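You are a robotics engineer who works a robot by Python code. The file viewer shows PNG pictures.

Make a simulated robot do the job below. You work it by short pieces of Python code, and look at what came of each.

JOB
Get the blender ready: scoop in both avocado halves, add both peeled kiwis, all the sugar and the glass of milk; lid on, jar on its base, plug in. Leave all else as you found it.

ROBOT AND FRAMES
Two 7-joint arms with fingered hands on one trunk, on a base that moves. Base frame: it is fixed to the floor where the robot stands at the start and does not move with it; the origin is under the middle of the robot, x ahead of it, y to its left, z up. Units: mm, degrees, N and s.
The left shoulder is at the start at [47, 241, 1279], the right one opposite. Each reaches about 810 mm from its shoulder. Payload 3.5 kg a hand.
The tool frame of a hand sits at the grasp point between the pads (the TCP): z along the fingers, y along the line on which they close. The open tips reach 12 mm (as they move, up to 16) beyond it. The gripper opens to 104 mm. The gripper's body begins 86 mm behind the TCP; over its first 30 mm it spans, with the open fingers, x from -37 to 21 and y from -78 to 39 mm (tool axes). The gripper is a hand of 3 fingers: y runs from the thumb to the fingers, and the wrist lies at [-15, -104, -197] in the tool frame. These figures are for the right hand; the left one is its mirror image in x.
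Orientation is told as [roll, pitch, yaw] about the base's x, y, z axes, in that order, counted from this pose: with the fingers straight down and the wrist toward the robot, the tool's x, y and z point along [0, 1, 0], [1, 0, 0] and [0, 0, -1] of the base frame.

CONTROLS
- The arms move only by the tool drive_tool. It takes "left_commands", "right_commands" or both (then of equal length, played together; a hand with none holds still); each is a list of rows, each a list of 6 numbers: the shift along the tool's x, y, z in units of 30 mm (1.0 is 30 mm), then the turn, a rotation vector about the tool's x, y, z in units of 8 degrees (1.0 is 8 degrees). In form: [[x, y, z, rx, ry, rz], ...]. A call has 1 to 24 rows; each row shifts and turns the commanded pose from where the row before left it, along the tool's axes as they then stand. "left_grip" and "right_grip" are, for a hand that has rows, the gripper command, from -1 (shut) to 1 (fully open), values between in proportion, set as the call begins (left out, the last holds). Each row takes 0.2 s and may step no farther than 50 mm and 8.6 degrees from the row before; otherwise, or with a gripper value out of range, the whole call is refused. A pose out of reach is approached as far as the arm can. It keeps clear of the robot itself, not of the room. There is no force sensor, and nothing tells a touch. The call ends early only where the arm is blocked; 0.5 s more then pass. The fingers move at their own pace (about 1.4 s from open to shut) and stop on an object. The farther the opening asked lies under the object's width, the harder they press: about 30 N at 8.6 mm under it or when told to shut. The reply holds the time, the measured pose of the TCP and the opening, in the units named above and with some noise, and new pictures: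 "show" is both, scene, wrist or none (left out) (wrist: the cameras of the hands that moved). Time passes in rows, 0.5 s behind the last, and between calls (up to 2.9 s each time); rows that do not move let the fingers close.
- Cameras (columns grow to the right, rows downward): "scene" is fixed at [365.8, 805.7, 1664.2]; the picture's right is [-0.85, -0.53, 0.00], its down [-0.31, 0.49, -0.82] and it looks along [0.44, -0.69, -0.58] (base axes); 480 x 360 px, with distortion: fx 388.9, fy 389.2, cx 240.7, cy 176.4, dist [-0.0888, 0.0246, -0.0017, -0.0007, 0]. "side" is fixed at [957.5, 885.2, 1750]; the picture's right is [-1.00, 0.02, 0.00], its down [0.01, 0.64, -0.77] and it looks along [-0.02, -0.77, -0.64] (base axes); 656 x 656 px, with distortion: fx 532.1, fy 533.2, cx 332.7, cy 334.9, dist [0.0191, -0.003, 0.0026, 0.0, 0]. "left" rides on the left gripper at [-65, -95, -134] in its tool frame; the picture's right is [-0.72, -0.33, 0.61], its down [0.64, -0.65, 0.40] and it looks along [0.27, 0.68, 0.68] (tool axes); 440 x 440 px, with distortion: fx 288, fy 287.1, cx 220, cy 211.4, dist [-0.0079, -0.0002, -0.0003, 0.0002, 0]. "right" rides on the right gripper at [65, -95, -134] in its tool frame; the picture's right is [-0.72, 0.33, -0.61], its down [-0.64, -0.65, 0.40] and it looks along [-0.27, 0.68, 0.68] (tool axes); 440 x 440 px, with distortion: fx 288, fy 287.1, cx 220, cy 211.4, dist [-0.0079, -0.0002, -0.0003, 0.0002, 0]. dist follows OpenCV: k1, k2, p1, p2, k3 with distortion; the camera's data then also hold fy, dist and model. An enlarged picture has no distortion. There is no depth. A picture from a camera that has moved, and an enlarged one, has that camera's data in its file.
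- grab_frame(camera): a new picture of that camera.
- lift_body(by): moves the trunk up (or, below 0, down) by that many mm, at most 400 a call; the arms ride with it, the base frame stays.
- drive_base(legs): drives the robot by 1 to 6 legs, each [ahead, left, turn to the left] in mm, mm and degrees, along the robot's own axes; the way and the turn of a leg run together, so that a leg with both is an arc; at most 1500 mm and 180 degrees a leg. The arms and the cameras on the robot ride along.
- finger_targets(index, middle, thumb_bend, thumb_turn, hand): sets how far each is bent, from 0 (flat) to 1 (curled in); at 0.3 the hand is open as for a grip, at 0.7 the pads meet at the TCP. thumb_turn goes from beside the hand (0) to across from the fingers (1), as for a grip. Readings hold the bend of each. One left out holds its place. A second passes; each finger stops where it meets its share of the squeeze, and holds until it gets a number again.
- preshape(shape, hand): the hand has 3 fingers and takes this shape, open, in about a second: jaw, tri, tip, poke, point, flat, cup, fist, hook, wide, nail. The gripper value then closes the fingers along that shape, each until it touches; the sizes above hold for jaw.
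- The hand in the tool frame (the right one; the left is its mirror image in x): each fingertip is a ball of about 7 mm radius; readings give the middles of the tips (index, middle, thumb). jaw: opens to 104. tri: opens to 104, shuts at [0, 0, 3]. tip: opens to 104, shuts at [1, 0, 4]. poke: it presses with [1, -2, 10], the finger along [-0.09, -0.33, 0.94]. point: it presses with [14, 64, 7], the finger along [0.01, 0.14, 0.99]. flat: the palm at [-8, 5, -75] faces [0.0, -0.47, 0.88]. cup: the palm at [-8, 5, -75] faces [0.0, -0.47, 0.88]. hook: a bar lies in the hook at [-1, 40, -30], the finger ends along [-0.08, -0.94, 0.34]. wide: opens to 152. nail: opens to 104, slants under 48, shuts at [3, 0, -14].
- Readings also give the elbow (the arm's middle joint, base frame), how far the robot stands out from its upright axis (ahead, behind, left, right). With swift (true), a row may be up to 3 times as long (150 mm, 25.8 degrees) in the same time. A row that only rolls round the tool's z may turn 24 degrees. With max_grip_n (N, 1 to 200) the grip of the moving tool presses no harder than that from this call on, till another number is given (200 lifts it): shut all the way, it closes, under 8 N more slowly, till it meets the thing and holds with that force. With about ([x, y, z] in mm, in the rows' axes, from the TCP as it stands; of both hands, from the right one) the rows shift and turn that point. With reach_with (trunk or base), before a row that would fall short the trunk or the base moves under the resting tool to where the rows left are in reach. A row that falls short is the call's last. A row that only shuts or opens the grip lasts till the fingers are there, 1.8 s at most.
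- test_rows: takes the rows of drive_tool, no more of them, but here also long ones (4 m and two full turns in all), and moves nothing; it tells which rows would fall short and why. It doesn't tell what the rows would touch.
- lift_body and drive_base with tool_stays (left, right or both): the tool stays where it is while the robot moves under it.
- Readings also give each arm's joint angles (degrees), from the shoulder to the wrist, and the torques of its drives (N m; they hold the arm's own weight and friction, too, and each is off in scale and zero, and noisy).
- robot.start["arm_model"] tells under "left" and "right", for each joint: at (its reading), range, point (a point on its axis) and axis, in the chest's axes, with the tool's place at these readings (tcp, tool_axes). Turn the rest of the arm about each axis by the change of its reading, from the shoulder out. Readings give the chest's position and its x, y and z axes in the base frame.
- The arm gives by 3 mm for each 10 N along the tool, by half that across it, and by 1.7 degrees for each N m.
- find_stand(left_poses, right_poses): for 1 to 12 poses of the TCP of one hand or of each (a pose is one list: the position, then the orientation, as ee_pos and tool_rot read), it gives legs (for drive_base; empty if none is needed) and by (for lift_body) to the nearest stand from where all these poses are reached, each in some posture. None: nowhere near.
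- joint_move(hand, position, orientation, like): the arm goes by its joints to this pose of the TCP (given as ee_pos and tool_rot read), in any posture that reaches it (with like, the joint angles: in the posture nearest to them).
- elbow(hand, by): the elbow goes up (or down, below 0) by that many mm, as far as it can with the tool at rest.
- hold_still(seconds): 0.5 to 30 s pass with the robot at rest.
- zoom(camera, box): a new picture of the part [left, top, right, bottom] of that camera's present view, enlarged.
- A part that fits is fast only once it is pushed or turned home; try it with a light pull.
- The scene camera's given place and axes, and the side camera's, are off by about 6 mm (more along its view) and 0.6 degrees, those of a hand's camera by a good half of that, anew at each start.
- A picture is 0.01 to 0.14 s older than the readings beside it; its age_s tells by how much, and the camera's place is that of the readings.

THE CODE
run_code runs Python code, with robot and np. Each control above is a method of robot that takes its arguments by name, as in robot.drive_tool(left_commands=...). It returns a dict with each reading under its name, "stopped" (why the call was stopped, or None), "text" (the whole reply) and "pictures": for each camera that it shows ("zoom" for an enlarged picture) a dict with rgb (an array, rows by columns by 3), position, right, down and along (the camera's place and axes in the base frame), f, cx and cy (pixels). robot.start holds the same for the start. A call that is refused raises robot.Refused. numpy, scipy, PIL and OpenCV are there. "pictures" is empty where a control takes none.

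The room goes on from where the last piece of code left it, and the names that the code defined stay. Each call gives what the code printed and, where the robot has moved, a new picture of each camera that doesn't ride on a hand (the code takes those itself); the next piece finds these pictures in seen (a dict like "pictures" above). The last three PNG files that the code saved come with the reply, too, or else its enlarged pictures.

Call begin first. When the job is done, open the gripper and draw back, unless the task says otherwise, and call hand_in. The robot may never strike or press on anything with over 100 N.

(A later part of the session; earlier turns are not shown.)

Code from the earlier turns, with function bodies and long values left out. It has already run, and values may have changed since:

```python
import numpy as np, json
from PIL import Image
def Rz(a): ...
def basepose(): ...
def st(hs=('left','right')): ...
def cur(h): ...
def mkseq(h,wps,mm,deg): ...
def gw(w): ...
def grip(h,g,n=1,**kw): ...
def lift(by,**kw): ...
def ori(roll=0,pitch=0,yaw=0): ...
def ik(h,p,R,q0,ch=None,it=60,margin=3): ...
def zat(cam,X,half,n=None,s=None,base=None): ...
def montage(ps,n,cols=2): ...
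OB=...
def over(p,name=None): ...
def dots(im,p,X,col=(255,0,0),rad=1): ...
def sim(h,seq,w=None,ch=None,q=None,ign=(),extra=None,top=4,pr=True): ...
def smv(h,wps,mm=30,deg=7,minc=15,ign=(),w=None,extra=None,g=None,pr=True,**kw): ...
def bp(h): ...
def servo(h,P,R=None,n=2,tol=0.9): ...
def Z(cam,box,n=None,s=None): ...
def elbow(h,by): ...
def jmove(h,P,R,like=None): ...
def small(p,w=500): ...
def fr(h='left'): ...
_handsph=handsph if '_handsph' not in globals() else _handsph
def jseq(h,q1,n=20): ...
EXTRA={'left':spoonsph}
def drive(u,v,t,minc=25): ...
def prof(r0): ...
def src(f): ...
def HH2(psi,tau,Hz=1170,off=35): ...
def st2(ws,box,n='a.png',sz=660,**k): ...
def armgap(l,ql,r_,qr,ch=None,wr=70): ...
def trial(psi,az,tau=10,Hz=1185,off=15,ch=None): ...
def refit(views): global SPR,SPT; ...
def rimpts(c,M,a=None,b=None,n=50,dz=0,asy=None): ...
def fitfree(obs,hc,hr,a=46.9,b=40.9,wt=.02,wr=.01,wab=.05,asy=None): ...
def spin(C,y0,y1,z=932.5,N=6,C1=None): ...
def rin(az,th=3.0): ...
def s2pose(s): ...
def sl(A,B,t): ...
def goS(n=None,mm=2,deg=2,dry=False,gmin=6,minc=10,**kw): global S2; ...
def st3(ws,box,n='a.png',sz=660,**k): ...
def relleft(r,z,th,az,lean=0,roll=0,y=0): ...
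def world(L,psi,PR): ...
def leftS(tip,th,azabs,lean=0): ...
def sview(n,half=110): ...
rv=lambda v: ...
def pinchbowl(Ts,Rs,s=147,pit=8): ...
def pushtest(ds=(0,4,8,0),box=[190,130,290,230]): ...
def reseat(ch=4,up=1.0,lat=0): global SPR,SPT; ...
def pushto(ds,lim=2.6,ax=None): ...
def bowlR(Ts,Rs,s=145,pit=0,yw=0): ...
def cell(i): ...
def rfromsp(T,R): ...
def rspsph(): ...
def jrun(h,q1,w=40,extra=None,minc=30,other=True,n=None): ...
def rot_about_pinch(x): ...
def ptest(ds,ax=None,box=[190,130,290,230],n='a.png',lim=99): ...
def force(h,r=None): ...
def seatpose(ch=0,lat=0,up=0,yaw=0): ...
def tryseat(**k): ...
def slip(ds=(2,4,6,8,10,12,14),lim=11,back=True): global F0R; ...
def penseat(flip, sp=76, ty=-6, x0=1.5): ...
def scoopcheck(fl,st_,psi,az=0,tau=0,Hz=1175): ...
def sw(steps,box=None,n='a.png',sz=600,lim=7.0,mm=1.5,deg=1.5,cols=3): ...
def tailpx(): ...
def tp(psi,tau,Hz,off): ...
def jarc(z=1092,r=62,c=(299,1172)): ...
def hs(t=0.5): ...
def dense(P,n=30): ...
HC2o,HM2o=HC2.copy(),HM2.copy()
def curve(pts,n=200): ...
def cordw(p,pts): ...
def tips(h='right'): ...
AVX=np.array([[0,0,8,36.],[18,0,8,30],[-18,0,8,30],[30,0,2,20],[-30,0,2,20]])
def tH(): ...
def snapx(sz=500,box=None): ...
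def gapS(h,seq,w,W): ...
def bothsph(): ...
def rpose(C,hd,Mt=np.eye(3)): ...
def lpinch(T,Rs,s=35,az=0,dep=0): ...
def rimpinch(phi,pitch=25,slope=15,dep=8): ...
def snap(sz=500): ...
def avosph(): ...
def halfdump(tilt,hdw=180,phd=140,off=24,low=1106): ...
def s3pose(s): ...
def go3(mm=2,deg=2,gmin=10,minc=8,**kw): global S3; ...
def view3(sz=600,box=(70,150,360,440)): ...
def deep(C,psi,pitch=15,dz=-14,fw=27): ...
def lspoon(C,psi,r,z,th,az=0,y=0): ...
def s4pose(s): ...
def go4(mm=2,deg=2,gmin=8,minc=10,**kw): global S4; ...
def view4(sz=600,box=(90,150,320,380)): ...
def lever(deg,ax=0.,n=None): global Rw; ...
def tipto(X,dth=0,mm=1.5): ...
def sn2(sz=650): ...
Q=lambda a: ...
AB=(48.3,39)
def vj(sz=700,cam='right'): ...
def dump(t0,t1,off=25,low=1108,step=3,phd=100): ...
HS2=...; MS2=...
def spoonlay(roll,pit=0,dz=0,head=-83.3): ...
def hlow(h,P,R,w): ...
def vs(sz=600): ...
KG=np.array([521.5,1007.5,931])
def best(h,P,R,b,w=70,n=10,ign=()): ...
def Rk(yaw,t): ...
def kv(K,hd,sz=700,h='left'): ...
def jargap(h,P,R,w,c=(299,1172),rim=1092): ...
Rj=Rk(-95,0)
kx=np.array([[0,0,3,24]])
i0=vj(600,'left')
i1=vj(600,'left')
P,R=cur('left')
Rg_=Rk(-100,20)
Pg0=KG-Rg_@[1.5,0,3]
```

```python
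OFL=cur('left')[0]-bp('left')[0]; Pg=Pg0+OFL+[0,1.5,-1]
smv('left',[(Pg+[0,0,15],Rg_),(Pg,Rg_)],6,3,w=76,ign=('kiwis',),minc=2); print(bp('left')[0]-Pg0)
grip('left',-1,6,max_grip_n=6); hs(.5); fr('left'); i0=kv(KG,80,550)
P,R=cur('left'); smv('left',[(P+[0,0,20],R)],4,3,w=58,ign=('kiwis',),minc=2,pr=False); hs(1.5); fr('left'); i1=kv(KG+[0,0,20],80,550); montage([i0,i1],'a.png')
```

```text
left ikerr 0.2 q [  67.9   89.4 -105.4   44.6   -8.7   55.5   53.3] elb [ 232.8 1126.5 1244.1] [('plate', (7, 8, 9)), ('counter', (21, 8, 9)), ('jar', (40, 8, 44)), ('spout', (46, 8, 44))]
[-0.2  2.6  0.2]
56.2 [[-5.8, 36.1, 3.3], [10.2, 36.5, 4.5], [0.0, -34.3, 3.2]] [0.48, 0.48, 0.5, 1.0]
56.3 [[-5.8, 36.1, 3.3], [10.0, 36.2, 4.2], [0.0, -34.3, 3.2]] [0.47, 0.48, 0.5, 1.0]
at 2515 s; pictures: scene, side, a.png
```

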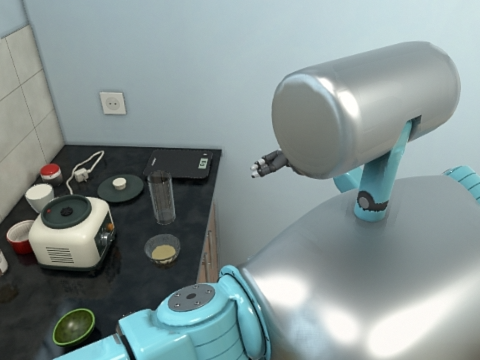

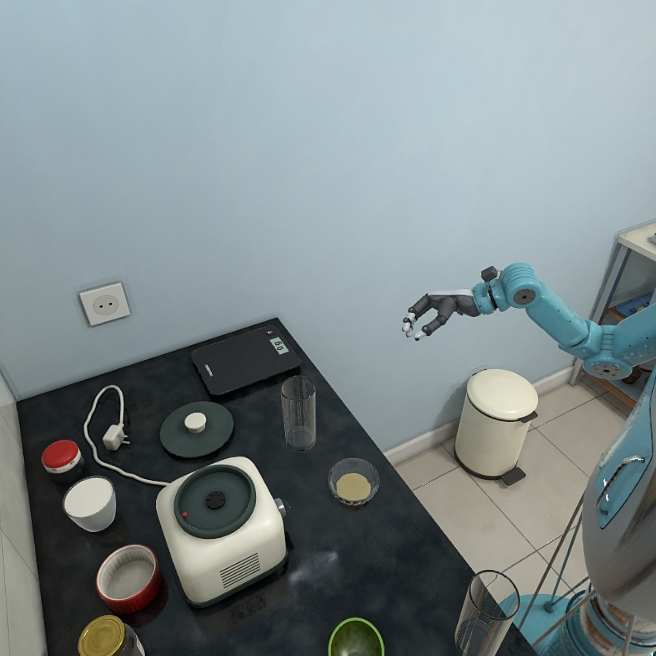

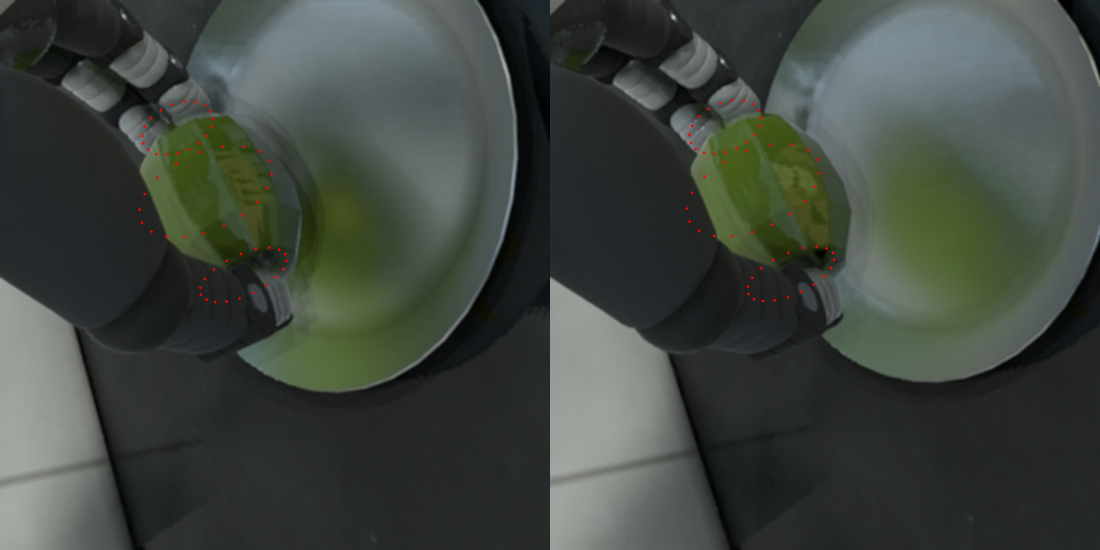

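```python
P,R=cur('left')
smv('left',[(P+[-15,0,100],R),(P+[-60,20,190],Rk(-98,8)),(np.array([298,1174,1140]),Rj)],14,3,w=58,extra=kx,ign=('kiwis',),minc=10); servo('left',np.array([298,1174,1140]),n=1); fr('left'); i0=vj(600,'left')
P,R=cur('left'); smv('left',[(P+[0,1,-48],R)],8,3,w=58,ign=('jar','spout'),minc=10,pr=False)
grip('left',gw(66),4); hs(1); fr('left'); i1=vj(600,'left')
P,R=cur('left'); smv('left',[(P+[0,0,60],R)],12,3,w=66,ign=('jar','spout'),minc=10,pr=False); montage([i0,i1,vj(600,'left')],'a.png',3); OB.pop('kiwis'); J3=zat('left',[299,1172,1030],100,'b.png')
```

```text
left ikerr 0.3 q [ 78.  140.5 -80.3  86.  -40.   89.   91. ] elb [  42.3 1279.8 1331.9] [('jar', (20, 30, 41)), ('spout', (22, 28, 41)), ('plate', (25, 0, 41)), ('counter', (39, 0, 41))]
  dev left [-0.8  2.6 -2.6] 0.4
at [ 298.7 1174.4 1139. ] err [ 0.7  0.4 -1. ]
56.3 [[-5.8, 36.1, 3.3], [10.0, 36.2, 4.2], [0.0, -34.3, 3.2]] [0.47, 0.48, 0.5, 1.0]
66.7 [[-6.2, 39.8, 3.8], [10.8, 40.2, 3.7], [-0.4, -40.5, 2.9]] [0.44, 0.44, 0.45, 0.99]
at 2529 s; pictures: scene, side, a.png, b.png
```

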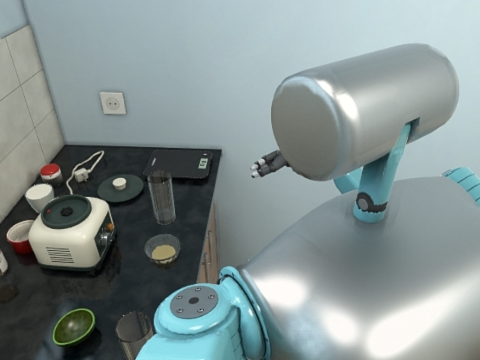

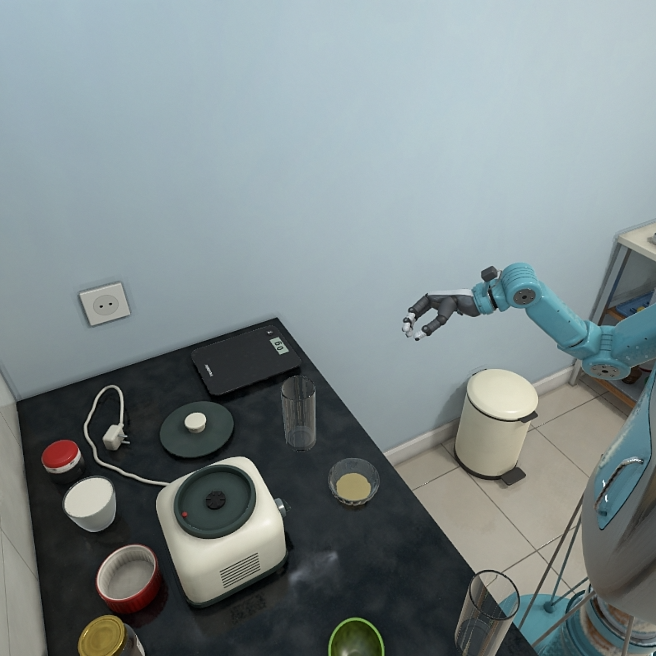

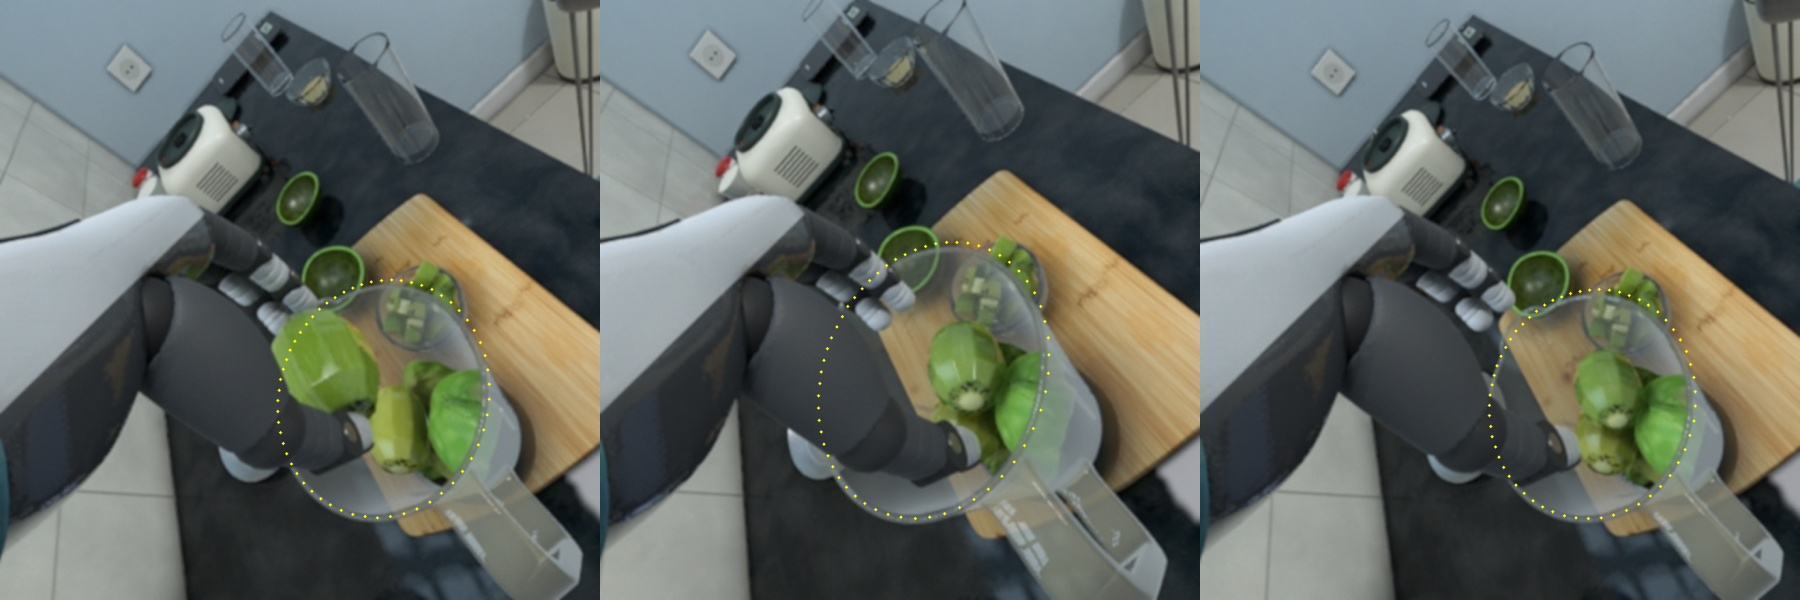

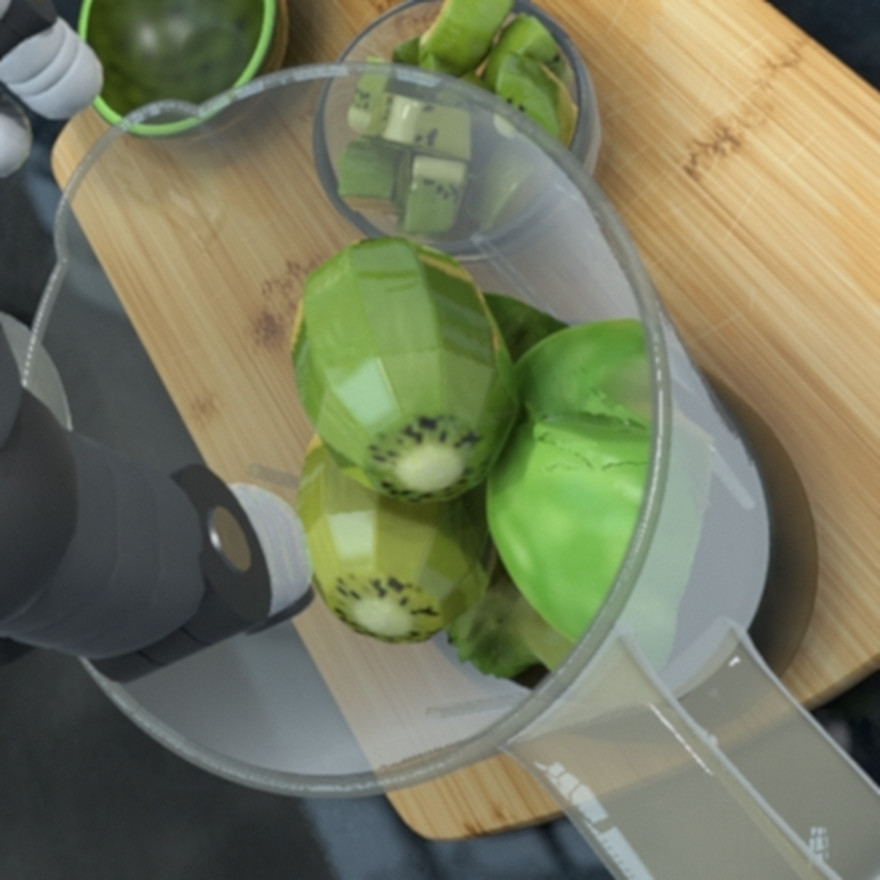

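```python
def relb(x,y,z,R=None):
    b=basepose(); Q=Rz(b[2]); return np.array([b[0],b[1],0])+Q@[x,y,0]+[0,0,z], (None if R is None else Q@R)
lift(97); P,R=cur('left')
smv('left',[(np.array([330,1000,1240]),Rk(-85,0)),relb(470,330,1210,ori(0,-20,-10))],25,6,w=40,g=gw(40))
smv('right',[relb(480,-220,1190,ori(0,-10,30))],25,6,w=64,g=gw(64)); st()
print(AVX)
for i in range(440,470):
    s_=''.join(__import__('linecache').getlines('code%d'%i))
    if 'AVX' in s_ and 'smv' in s_: print('#',i,s_[:900])
```

```text
left ikerr 0.0 q [-15.4 132.   -5.4 128.    1.9 -21.  125.2] elb [ 190.6 1048.3 1541.4] [('spout', (140, 4, 32)), ('jar', (141, 4, 32)), ('jhandle', (163, 0, 32)), ('glassA', (188, 17, 32))]
right ikerr 0.0 q [ 39.5  43.4 -18.4 119.8  56.3 -83.7  11.4] elb [-558.4  530.9 1197.3] [('glassB', (257, 0, 9)), ('counter', (283, 0, 19)), ('side', (307, 4, 13)), ('sugar', (324, 0, 32))]
t 2539.7 base [-274.7  917.2  -60. ] chest [-266.6  906.9 1360.1] trunk [-454.0, 300.0]
left [ 244.   674.8 1210.4] rpy [  0.  -20.  -70.1] w 40.3 jaw q [-15.3 131.6  -5.  128.5   3.2 -21.5 123.6] elb [ 190.7 1048.  1540.2]
right [-224.8  391.5 1187.8] rpy [ -0.1  -9.8 -29.9] w 62.8 jaw q [ 39.7  44.3 -19.2 120.   56.7 -83.   11.7] elb [-561.2  532.2 1198.1]
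[[  0.   0.   8.  36.]
 [ 18.   0.   8.  30.]
 [-18.   0.   8.  30.]
 [ 30.   0.   2.  20.]
 [-30.   0.   2.  20.]]
at 2540 s; pictures: scene, side
```

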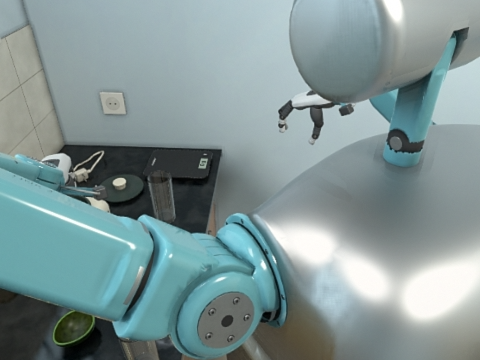

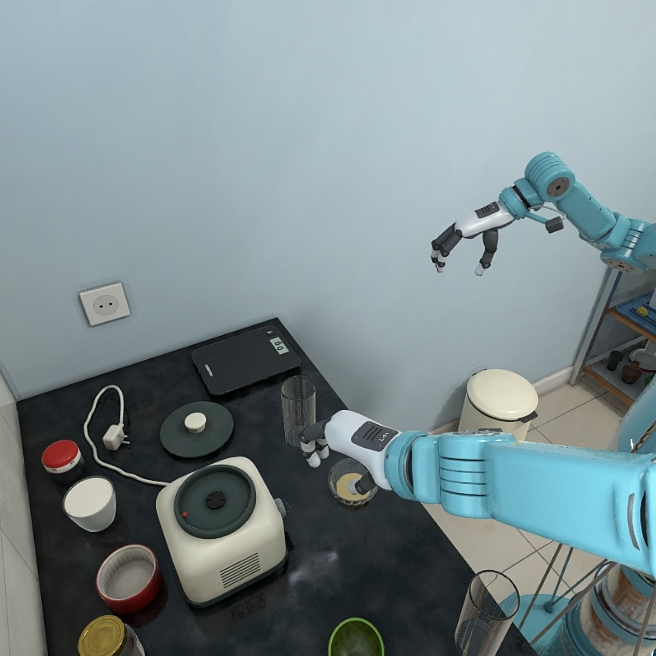

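```python
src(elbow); elbow('left',-320); st(['left'])
import linecache
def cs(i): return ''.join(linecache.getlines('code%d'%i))
L=[i for i in range(1,470) if 'HC2o' in cs(i) or 'AVX=' in cs(i)]; print(L)
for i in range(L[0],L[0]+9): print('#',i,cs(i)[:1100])
```

```text
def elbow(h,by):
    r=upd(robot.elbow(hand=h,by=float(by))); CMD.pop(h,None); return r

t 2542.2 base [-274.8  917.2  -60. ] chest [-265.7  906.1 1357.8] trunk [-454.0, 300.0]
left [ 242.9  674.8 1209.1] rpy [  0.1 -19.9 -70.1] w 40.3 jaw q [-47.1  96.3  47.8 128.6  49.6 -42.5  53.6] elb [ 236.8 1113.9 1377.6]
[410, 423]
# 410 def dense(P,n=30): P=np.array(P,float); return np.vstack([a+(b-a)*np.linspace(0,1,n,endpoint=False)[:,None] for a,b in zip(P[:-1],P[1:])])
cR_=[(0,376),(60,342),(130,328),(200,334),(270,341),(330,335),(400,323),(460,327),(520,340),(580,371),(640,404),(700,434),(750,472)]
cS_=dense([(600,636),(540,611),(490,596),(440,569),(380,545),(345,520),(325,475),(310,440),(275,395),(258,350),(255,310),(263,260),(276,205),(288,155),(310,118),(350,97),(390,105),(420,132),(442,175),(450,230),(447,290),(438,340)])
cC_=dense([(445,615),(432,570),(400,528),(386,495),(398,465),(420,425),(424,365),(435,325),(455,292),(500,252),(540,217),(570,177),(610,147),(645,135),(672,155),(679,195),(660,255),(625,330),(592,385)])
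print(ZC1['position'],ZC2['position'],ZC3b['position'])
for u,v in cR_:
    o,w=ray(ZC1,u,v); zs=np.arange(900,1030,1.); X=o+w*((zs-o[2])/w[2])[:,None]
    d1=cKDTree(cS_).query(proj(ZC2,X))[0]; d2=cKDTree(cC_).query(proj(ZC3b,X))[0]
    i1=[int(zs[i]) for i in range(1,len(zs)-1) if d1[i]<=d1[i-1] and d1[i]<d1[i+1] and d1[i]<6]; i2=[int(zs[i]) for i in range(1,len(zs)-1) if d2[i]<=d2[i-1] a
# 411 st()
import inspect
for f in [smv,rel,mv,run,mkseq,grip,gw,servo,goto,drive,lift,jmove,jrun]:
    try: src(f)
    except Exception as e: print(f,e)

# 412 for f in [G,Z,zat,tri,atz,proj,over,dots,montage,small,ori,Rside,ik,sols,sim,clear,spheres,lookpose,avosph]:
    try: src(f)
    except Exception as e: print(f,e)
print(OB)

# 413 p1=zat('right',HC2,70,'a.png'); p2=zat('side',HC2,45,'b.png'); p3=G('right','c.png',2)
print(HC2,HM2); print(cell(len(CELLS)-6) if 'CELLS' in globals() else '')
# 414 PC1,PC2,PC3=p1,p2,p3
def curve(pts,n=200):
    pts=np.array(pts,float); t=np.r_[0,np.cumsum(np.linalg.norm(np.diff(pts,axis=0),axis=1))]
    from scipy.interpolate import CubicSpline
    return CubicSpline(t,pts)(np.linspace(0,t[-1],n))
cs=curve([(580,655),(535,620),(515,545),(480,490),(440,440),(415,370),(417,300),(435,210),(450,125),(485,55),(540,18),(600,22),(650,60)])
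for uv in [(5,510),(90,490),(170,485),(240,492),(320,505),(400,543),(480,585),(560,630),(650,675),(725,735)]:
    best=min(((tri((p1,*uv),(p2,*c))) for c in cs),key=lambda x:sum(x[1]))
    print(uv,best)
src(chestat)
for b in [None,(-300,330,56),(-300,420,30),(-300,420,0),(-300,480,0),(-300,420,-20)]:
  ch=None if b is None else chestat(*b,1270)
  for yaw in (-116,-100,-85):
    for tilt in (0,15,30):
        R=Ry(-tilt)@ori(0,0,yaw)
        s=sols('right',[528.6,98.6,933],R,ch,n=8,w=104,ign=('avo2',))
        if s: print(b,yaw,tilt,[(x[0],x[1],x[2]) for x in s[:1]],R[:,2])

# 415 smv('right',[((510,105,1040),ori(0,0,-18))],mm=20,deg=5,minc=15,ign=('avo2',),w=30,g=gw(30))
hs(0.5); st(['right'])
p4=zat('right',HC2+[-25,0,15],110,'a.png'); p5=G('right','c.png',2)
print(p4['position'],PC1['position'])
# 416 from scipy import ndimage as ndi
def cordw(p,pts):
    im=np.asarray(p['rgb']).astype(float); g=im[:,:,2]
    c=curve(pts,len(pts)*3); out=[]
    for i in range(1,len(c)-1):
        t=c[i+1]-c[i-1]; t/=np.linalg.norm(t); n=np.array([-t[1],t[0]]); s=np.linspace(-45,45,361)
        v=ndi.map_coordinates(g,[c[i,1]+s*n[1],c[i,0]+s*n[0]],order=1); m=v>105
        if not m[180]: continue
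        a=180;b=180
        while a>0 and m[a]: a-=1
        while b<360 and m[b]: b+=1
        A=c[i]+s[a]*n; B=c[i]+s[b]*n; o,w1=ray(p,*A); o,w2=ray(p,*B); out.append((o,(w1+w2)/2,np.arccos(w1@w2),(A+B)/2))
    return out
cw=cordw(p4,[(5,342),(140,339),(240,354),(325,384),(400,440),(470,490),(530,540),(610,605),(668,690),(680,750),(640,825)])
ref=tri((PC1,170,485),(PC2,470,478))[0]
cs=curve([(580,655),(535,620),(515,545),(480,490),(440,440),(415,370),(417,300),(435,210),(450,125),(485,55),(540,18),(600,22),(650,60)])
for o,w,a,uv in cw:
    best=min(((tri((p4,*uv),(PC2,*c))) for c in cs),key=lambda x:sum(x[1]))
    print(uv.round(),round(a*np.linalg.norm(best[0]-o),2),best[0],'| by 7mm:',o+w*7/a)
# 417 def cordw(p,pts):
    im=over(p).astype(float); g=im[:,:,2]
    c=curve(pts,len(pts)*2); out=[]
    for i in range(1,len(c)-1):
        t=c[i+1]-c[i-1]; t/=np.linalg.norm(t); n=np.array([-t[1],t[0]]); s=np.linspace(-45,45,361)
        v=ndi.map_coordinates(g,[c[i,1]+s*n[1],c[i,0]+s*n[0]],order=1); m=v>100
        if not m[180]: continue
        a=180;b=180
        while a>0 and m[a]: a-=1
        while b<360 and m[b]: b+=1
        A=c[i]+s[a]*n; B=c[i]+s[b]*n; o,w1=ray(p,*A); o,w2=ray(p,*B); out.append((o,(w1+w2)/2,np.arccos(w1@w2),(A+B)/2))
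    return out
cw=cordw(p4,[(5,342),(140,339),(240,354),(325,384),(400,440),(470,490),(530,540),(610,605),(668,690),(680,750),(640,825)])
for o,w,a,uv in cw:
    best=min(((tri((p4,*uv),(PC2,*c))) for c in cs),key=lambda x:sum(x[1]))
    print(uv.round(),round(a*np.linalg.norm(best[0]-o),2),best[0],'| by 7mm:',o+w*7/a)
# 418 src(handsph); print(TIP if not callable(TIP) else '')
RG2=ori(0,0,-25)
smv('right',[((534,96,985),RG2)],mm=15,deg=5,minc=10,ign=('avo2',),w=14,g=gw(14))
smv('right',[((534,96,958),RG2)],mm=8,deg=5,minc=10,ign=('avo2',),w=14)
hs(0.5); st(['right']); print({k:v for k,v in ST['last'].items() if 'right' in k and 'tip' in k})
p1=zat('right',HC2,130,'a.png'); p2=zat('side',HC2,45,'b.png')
at 2542 s; pictures: scene, side
```

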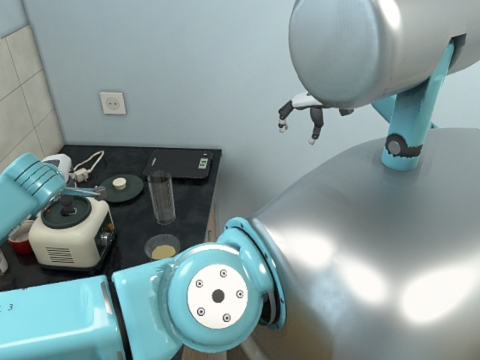

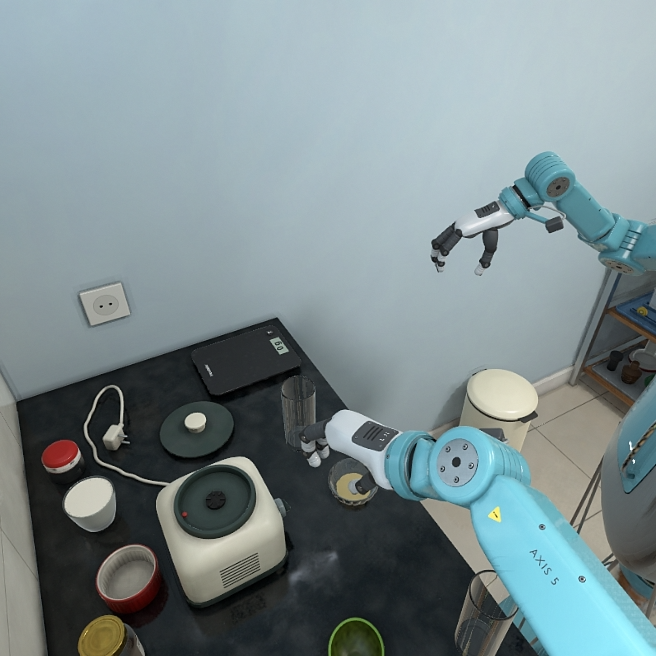

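```python
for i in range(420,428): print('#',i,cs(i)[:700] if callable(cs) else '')
Pt,Rt=relb(480,260,1230,ori(0,-25,-20)); q1=ik('left',Pt,Rt,[40,40,-25,115,50,-70,20])[0]; print(q1)
sq=jseq('left',q1,20); print([p.round().tolist() for p,_ in sq[::3]]); sim('left',sq,w=40)
```

```text
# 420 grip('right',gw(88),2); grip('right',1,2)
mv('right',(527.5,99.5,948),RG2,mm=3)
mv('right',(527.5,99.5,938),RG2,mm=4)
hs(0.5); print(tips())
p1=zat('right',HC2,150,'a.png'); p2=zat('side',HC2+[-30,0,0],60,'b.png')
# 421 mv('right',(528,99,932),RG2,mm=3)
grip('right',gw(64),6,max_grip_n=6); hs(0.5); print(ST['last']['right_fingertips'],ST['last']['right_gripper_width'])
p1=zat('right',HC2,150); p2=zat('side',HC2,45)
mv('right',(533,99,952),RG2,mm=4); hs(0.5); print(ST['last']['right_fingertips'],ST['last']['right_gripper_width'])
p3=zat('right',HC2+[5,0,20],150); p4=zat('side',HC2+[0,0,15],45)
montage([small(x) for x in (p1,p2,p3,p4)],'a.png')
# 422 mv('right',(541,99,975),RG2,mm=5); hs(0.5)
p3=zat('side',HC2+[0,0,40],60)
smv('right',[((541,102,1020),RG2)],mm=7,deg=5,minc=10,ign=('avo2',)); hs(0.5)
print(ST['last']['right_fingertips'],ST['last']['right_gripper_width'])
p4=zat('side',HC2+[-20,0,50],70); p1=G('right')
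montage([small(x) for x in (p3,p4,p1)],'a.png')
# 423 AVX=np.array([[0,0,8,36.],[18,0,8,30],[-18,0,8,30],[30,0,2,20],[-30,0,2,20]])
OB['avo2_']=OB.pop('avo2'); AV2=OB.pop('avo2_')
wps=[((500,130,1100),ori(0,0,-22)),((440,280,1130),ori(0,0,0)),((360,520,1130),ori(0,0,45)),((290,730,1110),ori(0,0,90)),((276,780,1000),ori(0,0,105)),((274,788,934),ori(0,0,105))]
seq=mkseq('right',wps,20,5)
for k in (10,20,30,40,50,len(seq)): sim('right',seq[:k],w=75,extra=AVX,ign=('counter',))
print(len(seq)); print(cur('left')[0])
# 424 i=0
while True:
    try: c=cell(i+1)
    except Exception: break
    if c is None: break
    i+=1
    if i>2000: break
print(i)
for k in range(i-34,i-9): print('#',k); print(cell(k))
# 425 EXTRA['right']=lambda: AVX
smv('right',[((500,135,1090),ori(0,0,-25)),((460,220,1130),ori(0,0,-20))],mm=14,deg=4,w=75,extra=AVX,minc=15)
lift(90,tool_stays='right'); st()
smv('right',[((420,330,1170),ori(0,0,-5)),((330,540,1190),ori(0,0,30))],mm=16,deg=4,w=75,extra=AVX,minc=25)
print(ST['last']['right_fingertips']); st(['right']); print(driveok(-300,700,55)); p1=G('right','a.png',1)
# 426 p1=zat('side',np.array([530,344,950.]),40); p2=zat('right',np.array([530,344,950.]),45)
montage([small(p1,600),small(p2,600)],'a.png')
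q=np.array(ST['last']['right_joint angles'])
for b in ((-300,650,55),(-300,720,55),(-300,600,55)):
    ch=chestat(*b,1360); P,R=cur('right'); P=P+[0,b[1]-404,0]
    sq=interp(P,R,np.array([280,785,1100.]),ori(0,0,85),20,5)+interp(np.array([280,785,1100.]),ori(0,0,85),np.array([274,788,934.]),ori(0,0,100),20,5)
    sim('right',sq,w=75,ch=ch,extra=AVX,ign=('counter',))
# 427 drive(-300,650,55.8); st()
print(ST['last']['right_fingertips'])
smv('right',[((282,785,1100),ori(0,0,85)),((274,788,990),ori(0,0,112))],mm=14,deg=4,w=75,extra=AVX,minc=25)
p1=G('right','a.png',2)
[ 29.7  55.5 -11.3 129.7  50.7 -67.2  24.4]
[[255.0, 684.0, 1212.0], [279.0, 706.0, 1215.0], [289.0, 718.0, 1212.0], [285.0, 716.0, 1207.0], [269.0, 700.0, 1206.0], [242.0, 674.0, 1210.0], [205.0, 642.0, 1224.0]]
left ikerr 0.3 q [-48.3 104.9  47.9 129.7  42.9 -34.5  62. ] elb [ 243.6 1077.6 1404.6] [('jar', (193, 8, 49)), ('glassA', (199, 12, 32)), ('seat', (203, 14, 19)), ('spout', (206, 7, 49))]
at 2542 s; pictures: none, as the robot has not moved
```

```python
Pt,Rt=relb(500,250,1270,ori(0,-25,-20)); jmove('left',Pt,Rt,like=[40,40,-25,115,50,-70,20])
drive(-298,660,56); st()
RT=ori(0,0,147.8); Pg=np.array([HS2[0],HS2[1],932.])
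sq=mkseq('right',[(np.array([282,785,1130.]),ori(0,0,100)),(Pg+[0,0,90],RT),(Pg,RT)],20,5); sim('right',sq,w=104,ign=('shell2',))
```

```text
t 2546.1 base [-274.7  917.2  -60. ] chest [-266.5  907.8 1358.7] trunk [-454.0, 300.0]
left [ 192.3  608.9 1269.6] rpy [  0.  -24.7 -79.9] w 40.3 jaw q [ 57.5  66.2 -39.2 124.8  56.2 -59.6  34.9] elb [ 248.2 1037.3 1296.7]
drive clearance (75, 'side')
t 2552.6 base [-294.6  661.5   56.2] chest [-287.4  672.2 1358.4] trunk [-453.0, 301.0]
left [-220.9 1214.4 1270.3] rpy [  0.  -24.9  35.9] w 40.3 jaw q [ 57.4  66.2 -39.1 124.8  56.2 -59.5  34.8] elb [-628.6 1076.9 1298.3]
right [ 157.6  934.  1187.8] rpy [ 0.  -9.8 86. ] w 62.9 jaw q [ 39.8  44.2 -18.9 119.9  56.8 -83.2  11.7] elb [ 183.   570.8 1200.1]
right ikerr 0.0 q [  31.9   45.2  -21.    58.2   85.5  -91.2 -102.7] elb [ 168.9  549.1 1180.2] [('counter', (20, 25, 9)), ('base', (60, 25, 39)), ('glassA', (71, 25, 13)), ('seat', (80, 25, 39))]
at 2553 s; pictures: scene, side
```

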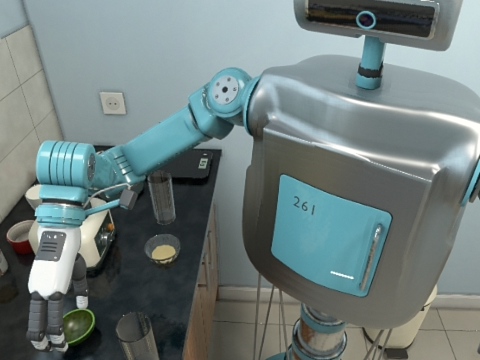

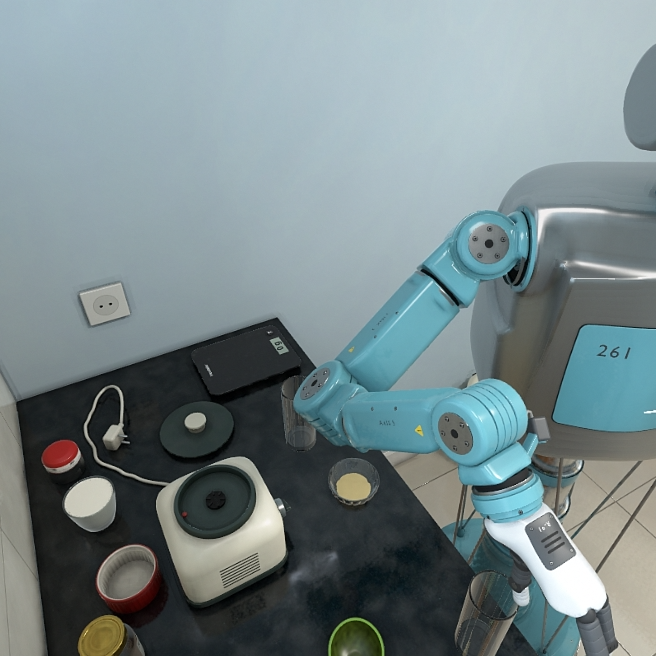

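```python
smv('right',[(np.array([282,785,1130.]),ori(0,0,100)),(Pg+[0,0,90],RT),(Pg+[0,0,40],RT)],20,5,w=104,g=1,ign=('shell2',)); servo('right',Pg+[0,0,40],n=1)
def vsk(c,M,sz=700):
    p=Z('right',[40,140,340,440]); im=over(p); dots(im,p,rimpts(c,M,*AB),rad=2); return small(im,sz)
montage([vsk(HS2,MS2)],'a.png',1)
```

```text
right ikerr 0.0 q [ 31.7  48.5 -19.3  65.5  87.7 -94.3 -96.9] elb [ 175.6  536.5 1190.7] [('counter', (60, 23, 9)), ('glassA', (71, 23, 13)), ('base', (94, 23, 39)), ('seat', (100, 23, 39))]
at [275.7 776.6 971.8] err [-0.2 -0.8 -0.2]
at 2559 s; pictures: scene, side, a.png
```

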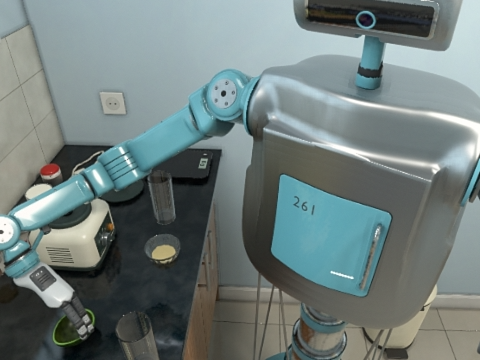

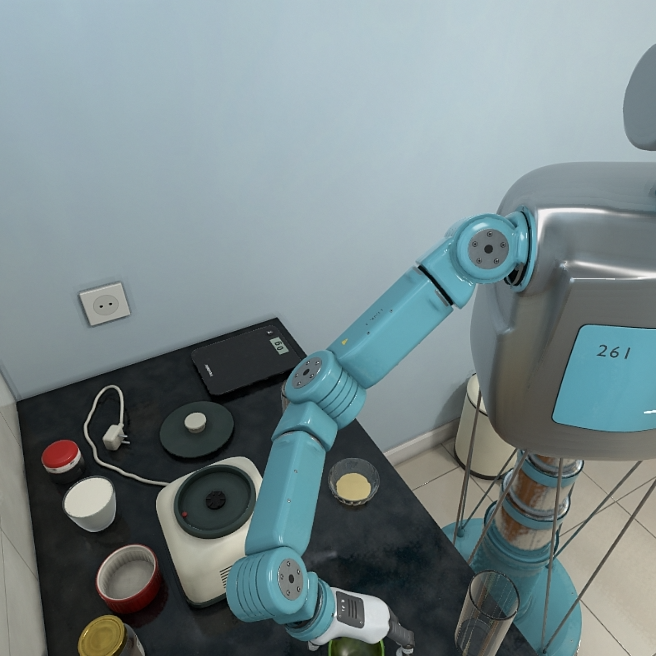

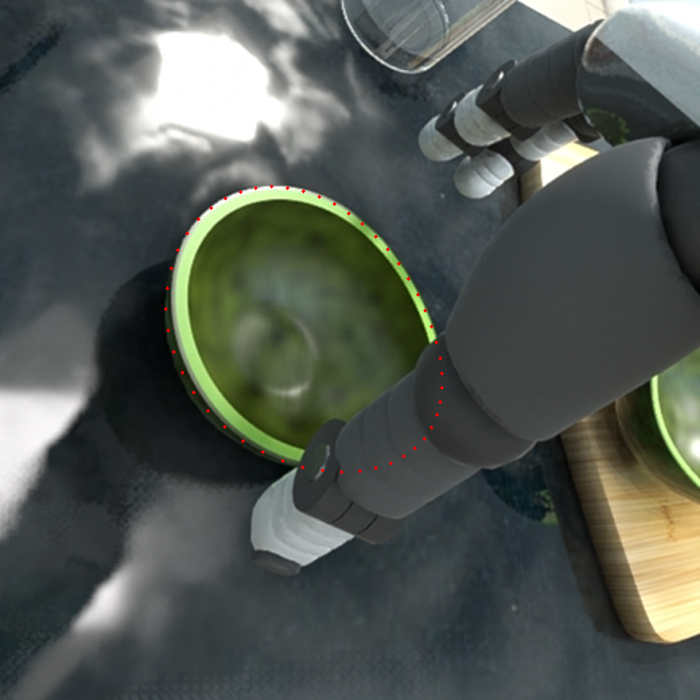

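```python
OFR=cur('right')[0]-bp('right')[0]; Pq=Pg+OFR+RT[:,0]*4+[0,0,-1]
smv('right',[(Pq+[0,0,12],RT),(Pq,RT)],7,3,w=104,ign=('shell2',),minc=5)
grip('right',gw(64),7,max_grip_n=5); hs(.5); fr('right'); i0=vsk(HS2,MS2,550)
P,R=cur('right'); smv('right',[(P+[0,0,25],R)],4,3,w=76,ign=('shell2',),minc=5,pr=False); hs(1.5); fr('right'); montage([i0,vsk(HS2+[0,0,25],MS2,550)],'a.png')
```

```text
right ikerr 0.1 q [  30.5   45.5  -20.3   59.6   85.6  -90.9 -102.4] elb [ 167.3  544.  1178.3] [('counter', (18, 6, 9)), ('base', (57, 6, 39)), ('glassA', (69, 6, 13)), ('seat', (77, 6, 39))]
66.0 [[5.9, 40.6, 4.3], [-11.1, 41.0, 4.1], [0.6, -41.0, 2.9]] [0.44, 0.44, 0.46, 0.99]
66.0 [[5.9, 40.6, 4.3], [-11.1, 41.0, 4.1], [0.6, -41.0, 2.9]] [0.44, 0.44, 0.46, 0.99]
at 2569 s; pictures: scene, side, a.png
```

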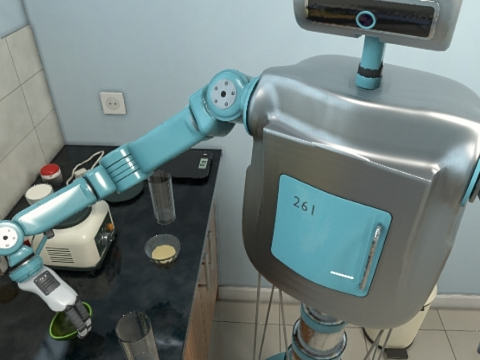

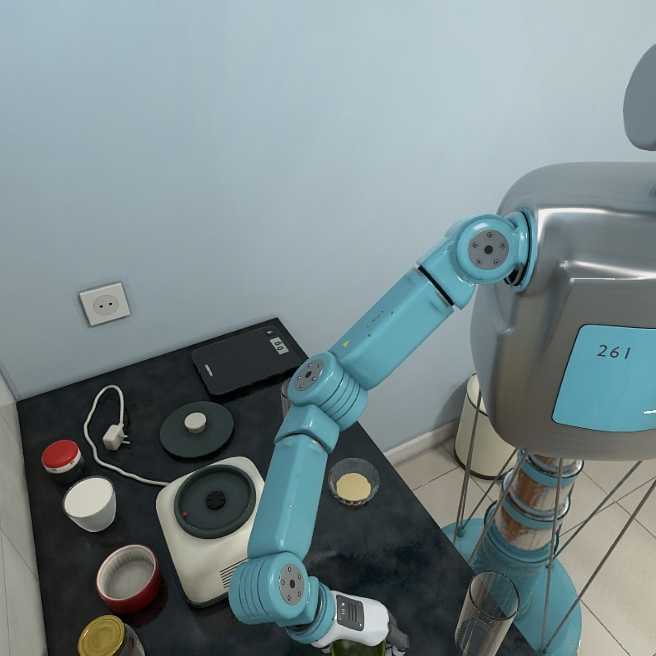

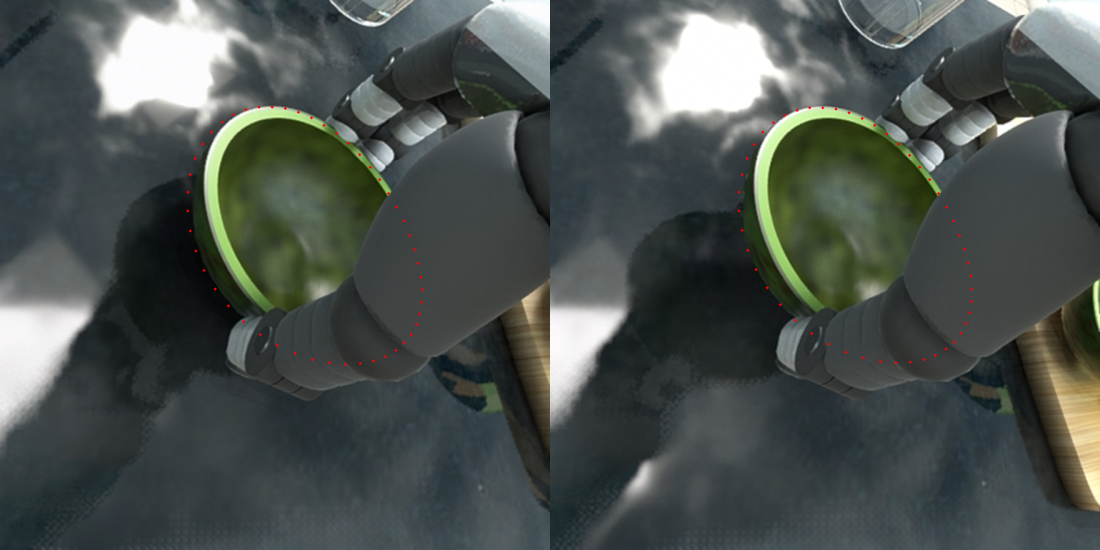

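```python
P,R=cur('right'); smv('right',[(P+[0,0,-26],R)],4,3,w=76,ign=('shell2',),minc=5,pr=False)
grip('right',gw(80),3); grip('right',gw(96),3); hs(.7); i0=vsk(HS2,MS2,550)
P,R=cur('right'); smv('right',[(P+[0,0,5.5],R)],4,3,w=96,ign=('shell2',),minc=5,pr=False); print(bp('right')[0])
grip('right',gw(80),3); grip('right',gw(70),5,max_grip_n=4); hs(.5); fr('right'); i1=vsk(HS2,MS2,550)
P,R=cur('right'); smv('right',[(P+[0,0,20],R)],4,3,w=76,ign=('shell2',),minc=5,pr=False); hs(1.5); fr('right'); montage([i0,i1,vsk(HS2+[0,0,20],MS2,550)],'a.png',3)
```

```text
[274.2 774.3 936.6]
73.4 [[6.0, 42.9, 4.5], [-10.9, 43.4, 3.9], [0.9, -43.5, 3.8]] [0.42, 0.42, 0.42, 0.99]
70.3 [[6.0, 42.9, 4.5], [-10.9, 41.5, 4.6], [0.0, -41.9, 3.3]] [0.42, 0.43, 0.44, 0.99]
at 2582 s; pictures: scene, side, a.png
```

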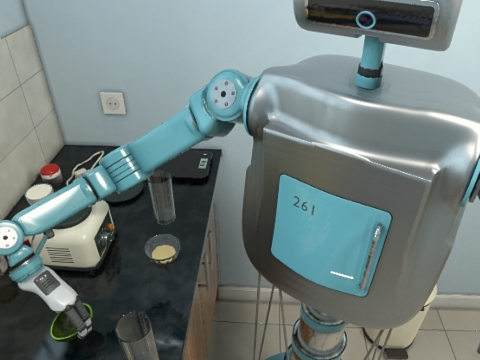

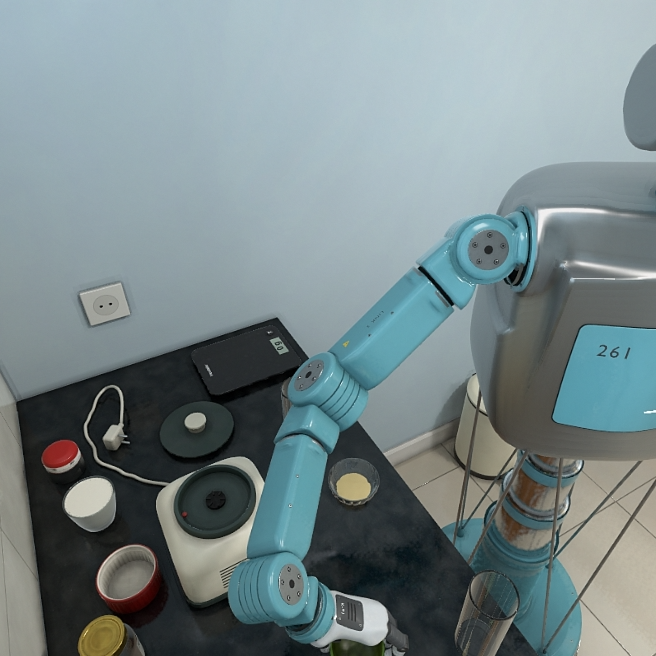

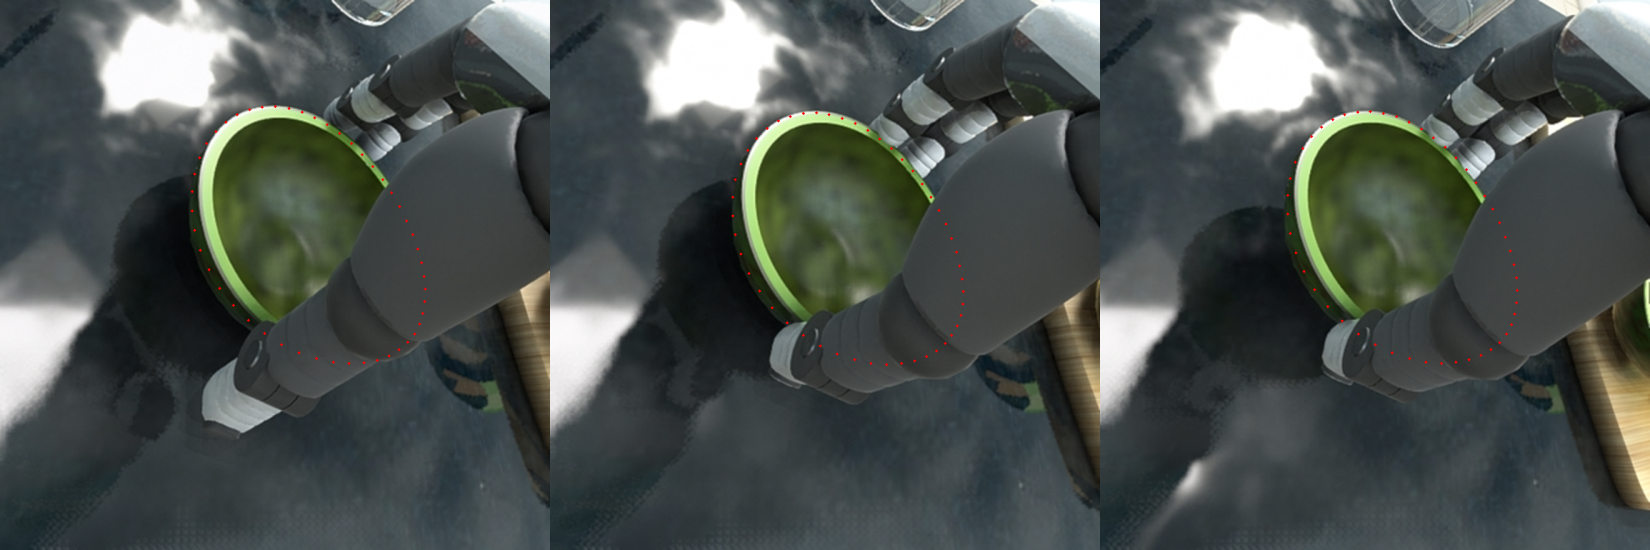

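```python
P,R=cur('right'); smv('right',[(P+[0,0,-20],R)],4,3,w=76,ign=('shell2',),minc=5,pr=False)
grip('right',gw(88),4); P,R=cur('right'); smv('right',[(P+[0,0,-4],R)],4,3,w=96,ign=('shell2',),minc=5,pr=False); print(bp('right')[0])
grip('right',gw(60),7,max_grip_n=5); hs(.5); fr('right'); i1=vsk(HS2,MS2,550)
P,R=cur('right'); smv('right',[(P+[0,0,20],R)],4,3,w=76,ign=('shell2',),minc=5,pr=False); hs(3); fr('right'); montage([i1,vsk(HS2+[0,0,20],MS2,550)],'a.png',2)
```

```text
[273.9 774.2 932. ]
65.5 [[6.5, 41.7, 4.5], [-9.8, 41.4, 3.8], [0.1, -40.4, 2.6]] [0.44, 0.44, 0.46, 0.99]
65.3 [[6.8, 42.5, 3.4], [-12.5, 40.7, 3.4], [0.1, -40.4, 2.6]] [0.44, 0.44, 0.46, 0.99]
at 2593 s; pictures: scene, side, a.png
```

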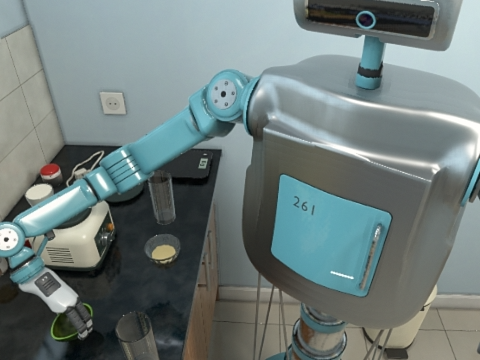

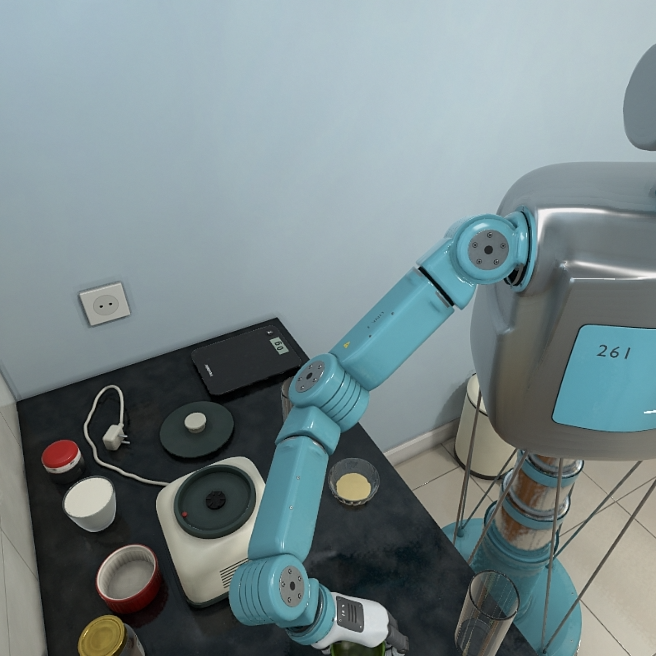

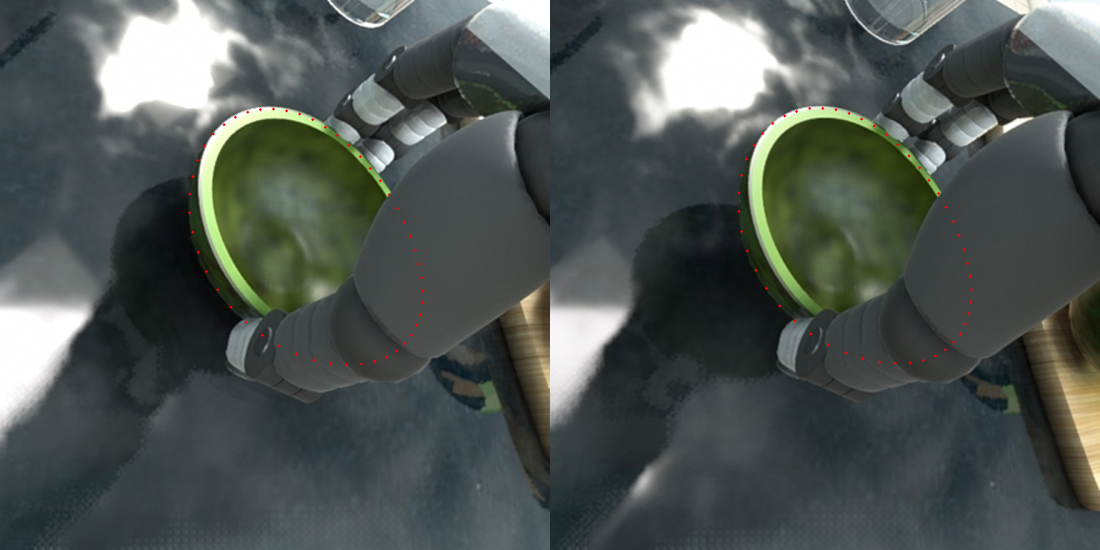

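```python
EXTRA['right']=lambda: AVX; OB.pop('shell2')
smv('right',[(np.array([276,780,1030.]),ori(0,0,135)),(np.array([285,785,1130.]),ori(0,0,85)),(np.array([330,790,1190.]),ori(0,0,30))],16,4,w=70,extra=AVX,minc=15); fr('right')
drive(-297,404,56); st(); fr('right')
p=Z('side',[20,360,170,510]); im=over(p); dots(im,p,rimpts(HC2o,Rz(-115.7),*AB),rad=2); dots(im,p,rimpts(HC2o-[0,0,30],Rz(-115.7),20,18),(0,255,255),2); Image.fromarray(im).save('a.png'); ZC=p
```

```text
right ikerr 0.0 q [ 32.7  63.1  -8.6 113.4  46.5 -96.3  45.2] elb [ 198.4  485.  1251.2] [('counter', (22, 0, 41)), ('glassA', (78, 0, 13)), ('base', (88, 0, 39)), ('shell1', (92, 0, 45))]
69.2 [[6.0, 41.9, 4.1], [-11.0, 41.1, 4.0], [0.1, -40.4, 2.6]] [0.43, 0.44, 0.44, 0.99]
drive clearance (105, 'seat')
t 2603.0 base [-294.9  407.    56. ] chest [-288.7  418.6 1359.1] trunk [-453.0, 301.0]
left [-223.2  961.2 1269.7] rpy [ -0.  -24.8  35.9] w 40.3 jaw q [ 57.5  66.2 -39.1 124.8  56.2 -59.6  34.8] elb [-629.7  826.  1298.5]
right [ 330.3  536.4 1190.4] rpy [ 0.2  0.  29.9] w 68.6 jaw q [ 32.6  63.6  -8.9 113.2  46.8 -95.6  45.5] elb [ 195.2  230.6 1253. ]
68.6 [[6.0, 41.0, 3.4], [-11.0, 41.1, 4.0], [-1.0, -41.3, 2.5]] [0.44, 0.44, 0.44, 1.0]
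at 2603 s; pictures: scene, side, a.png
```

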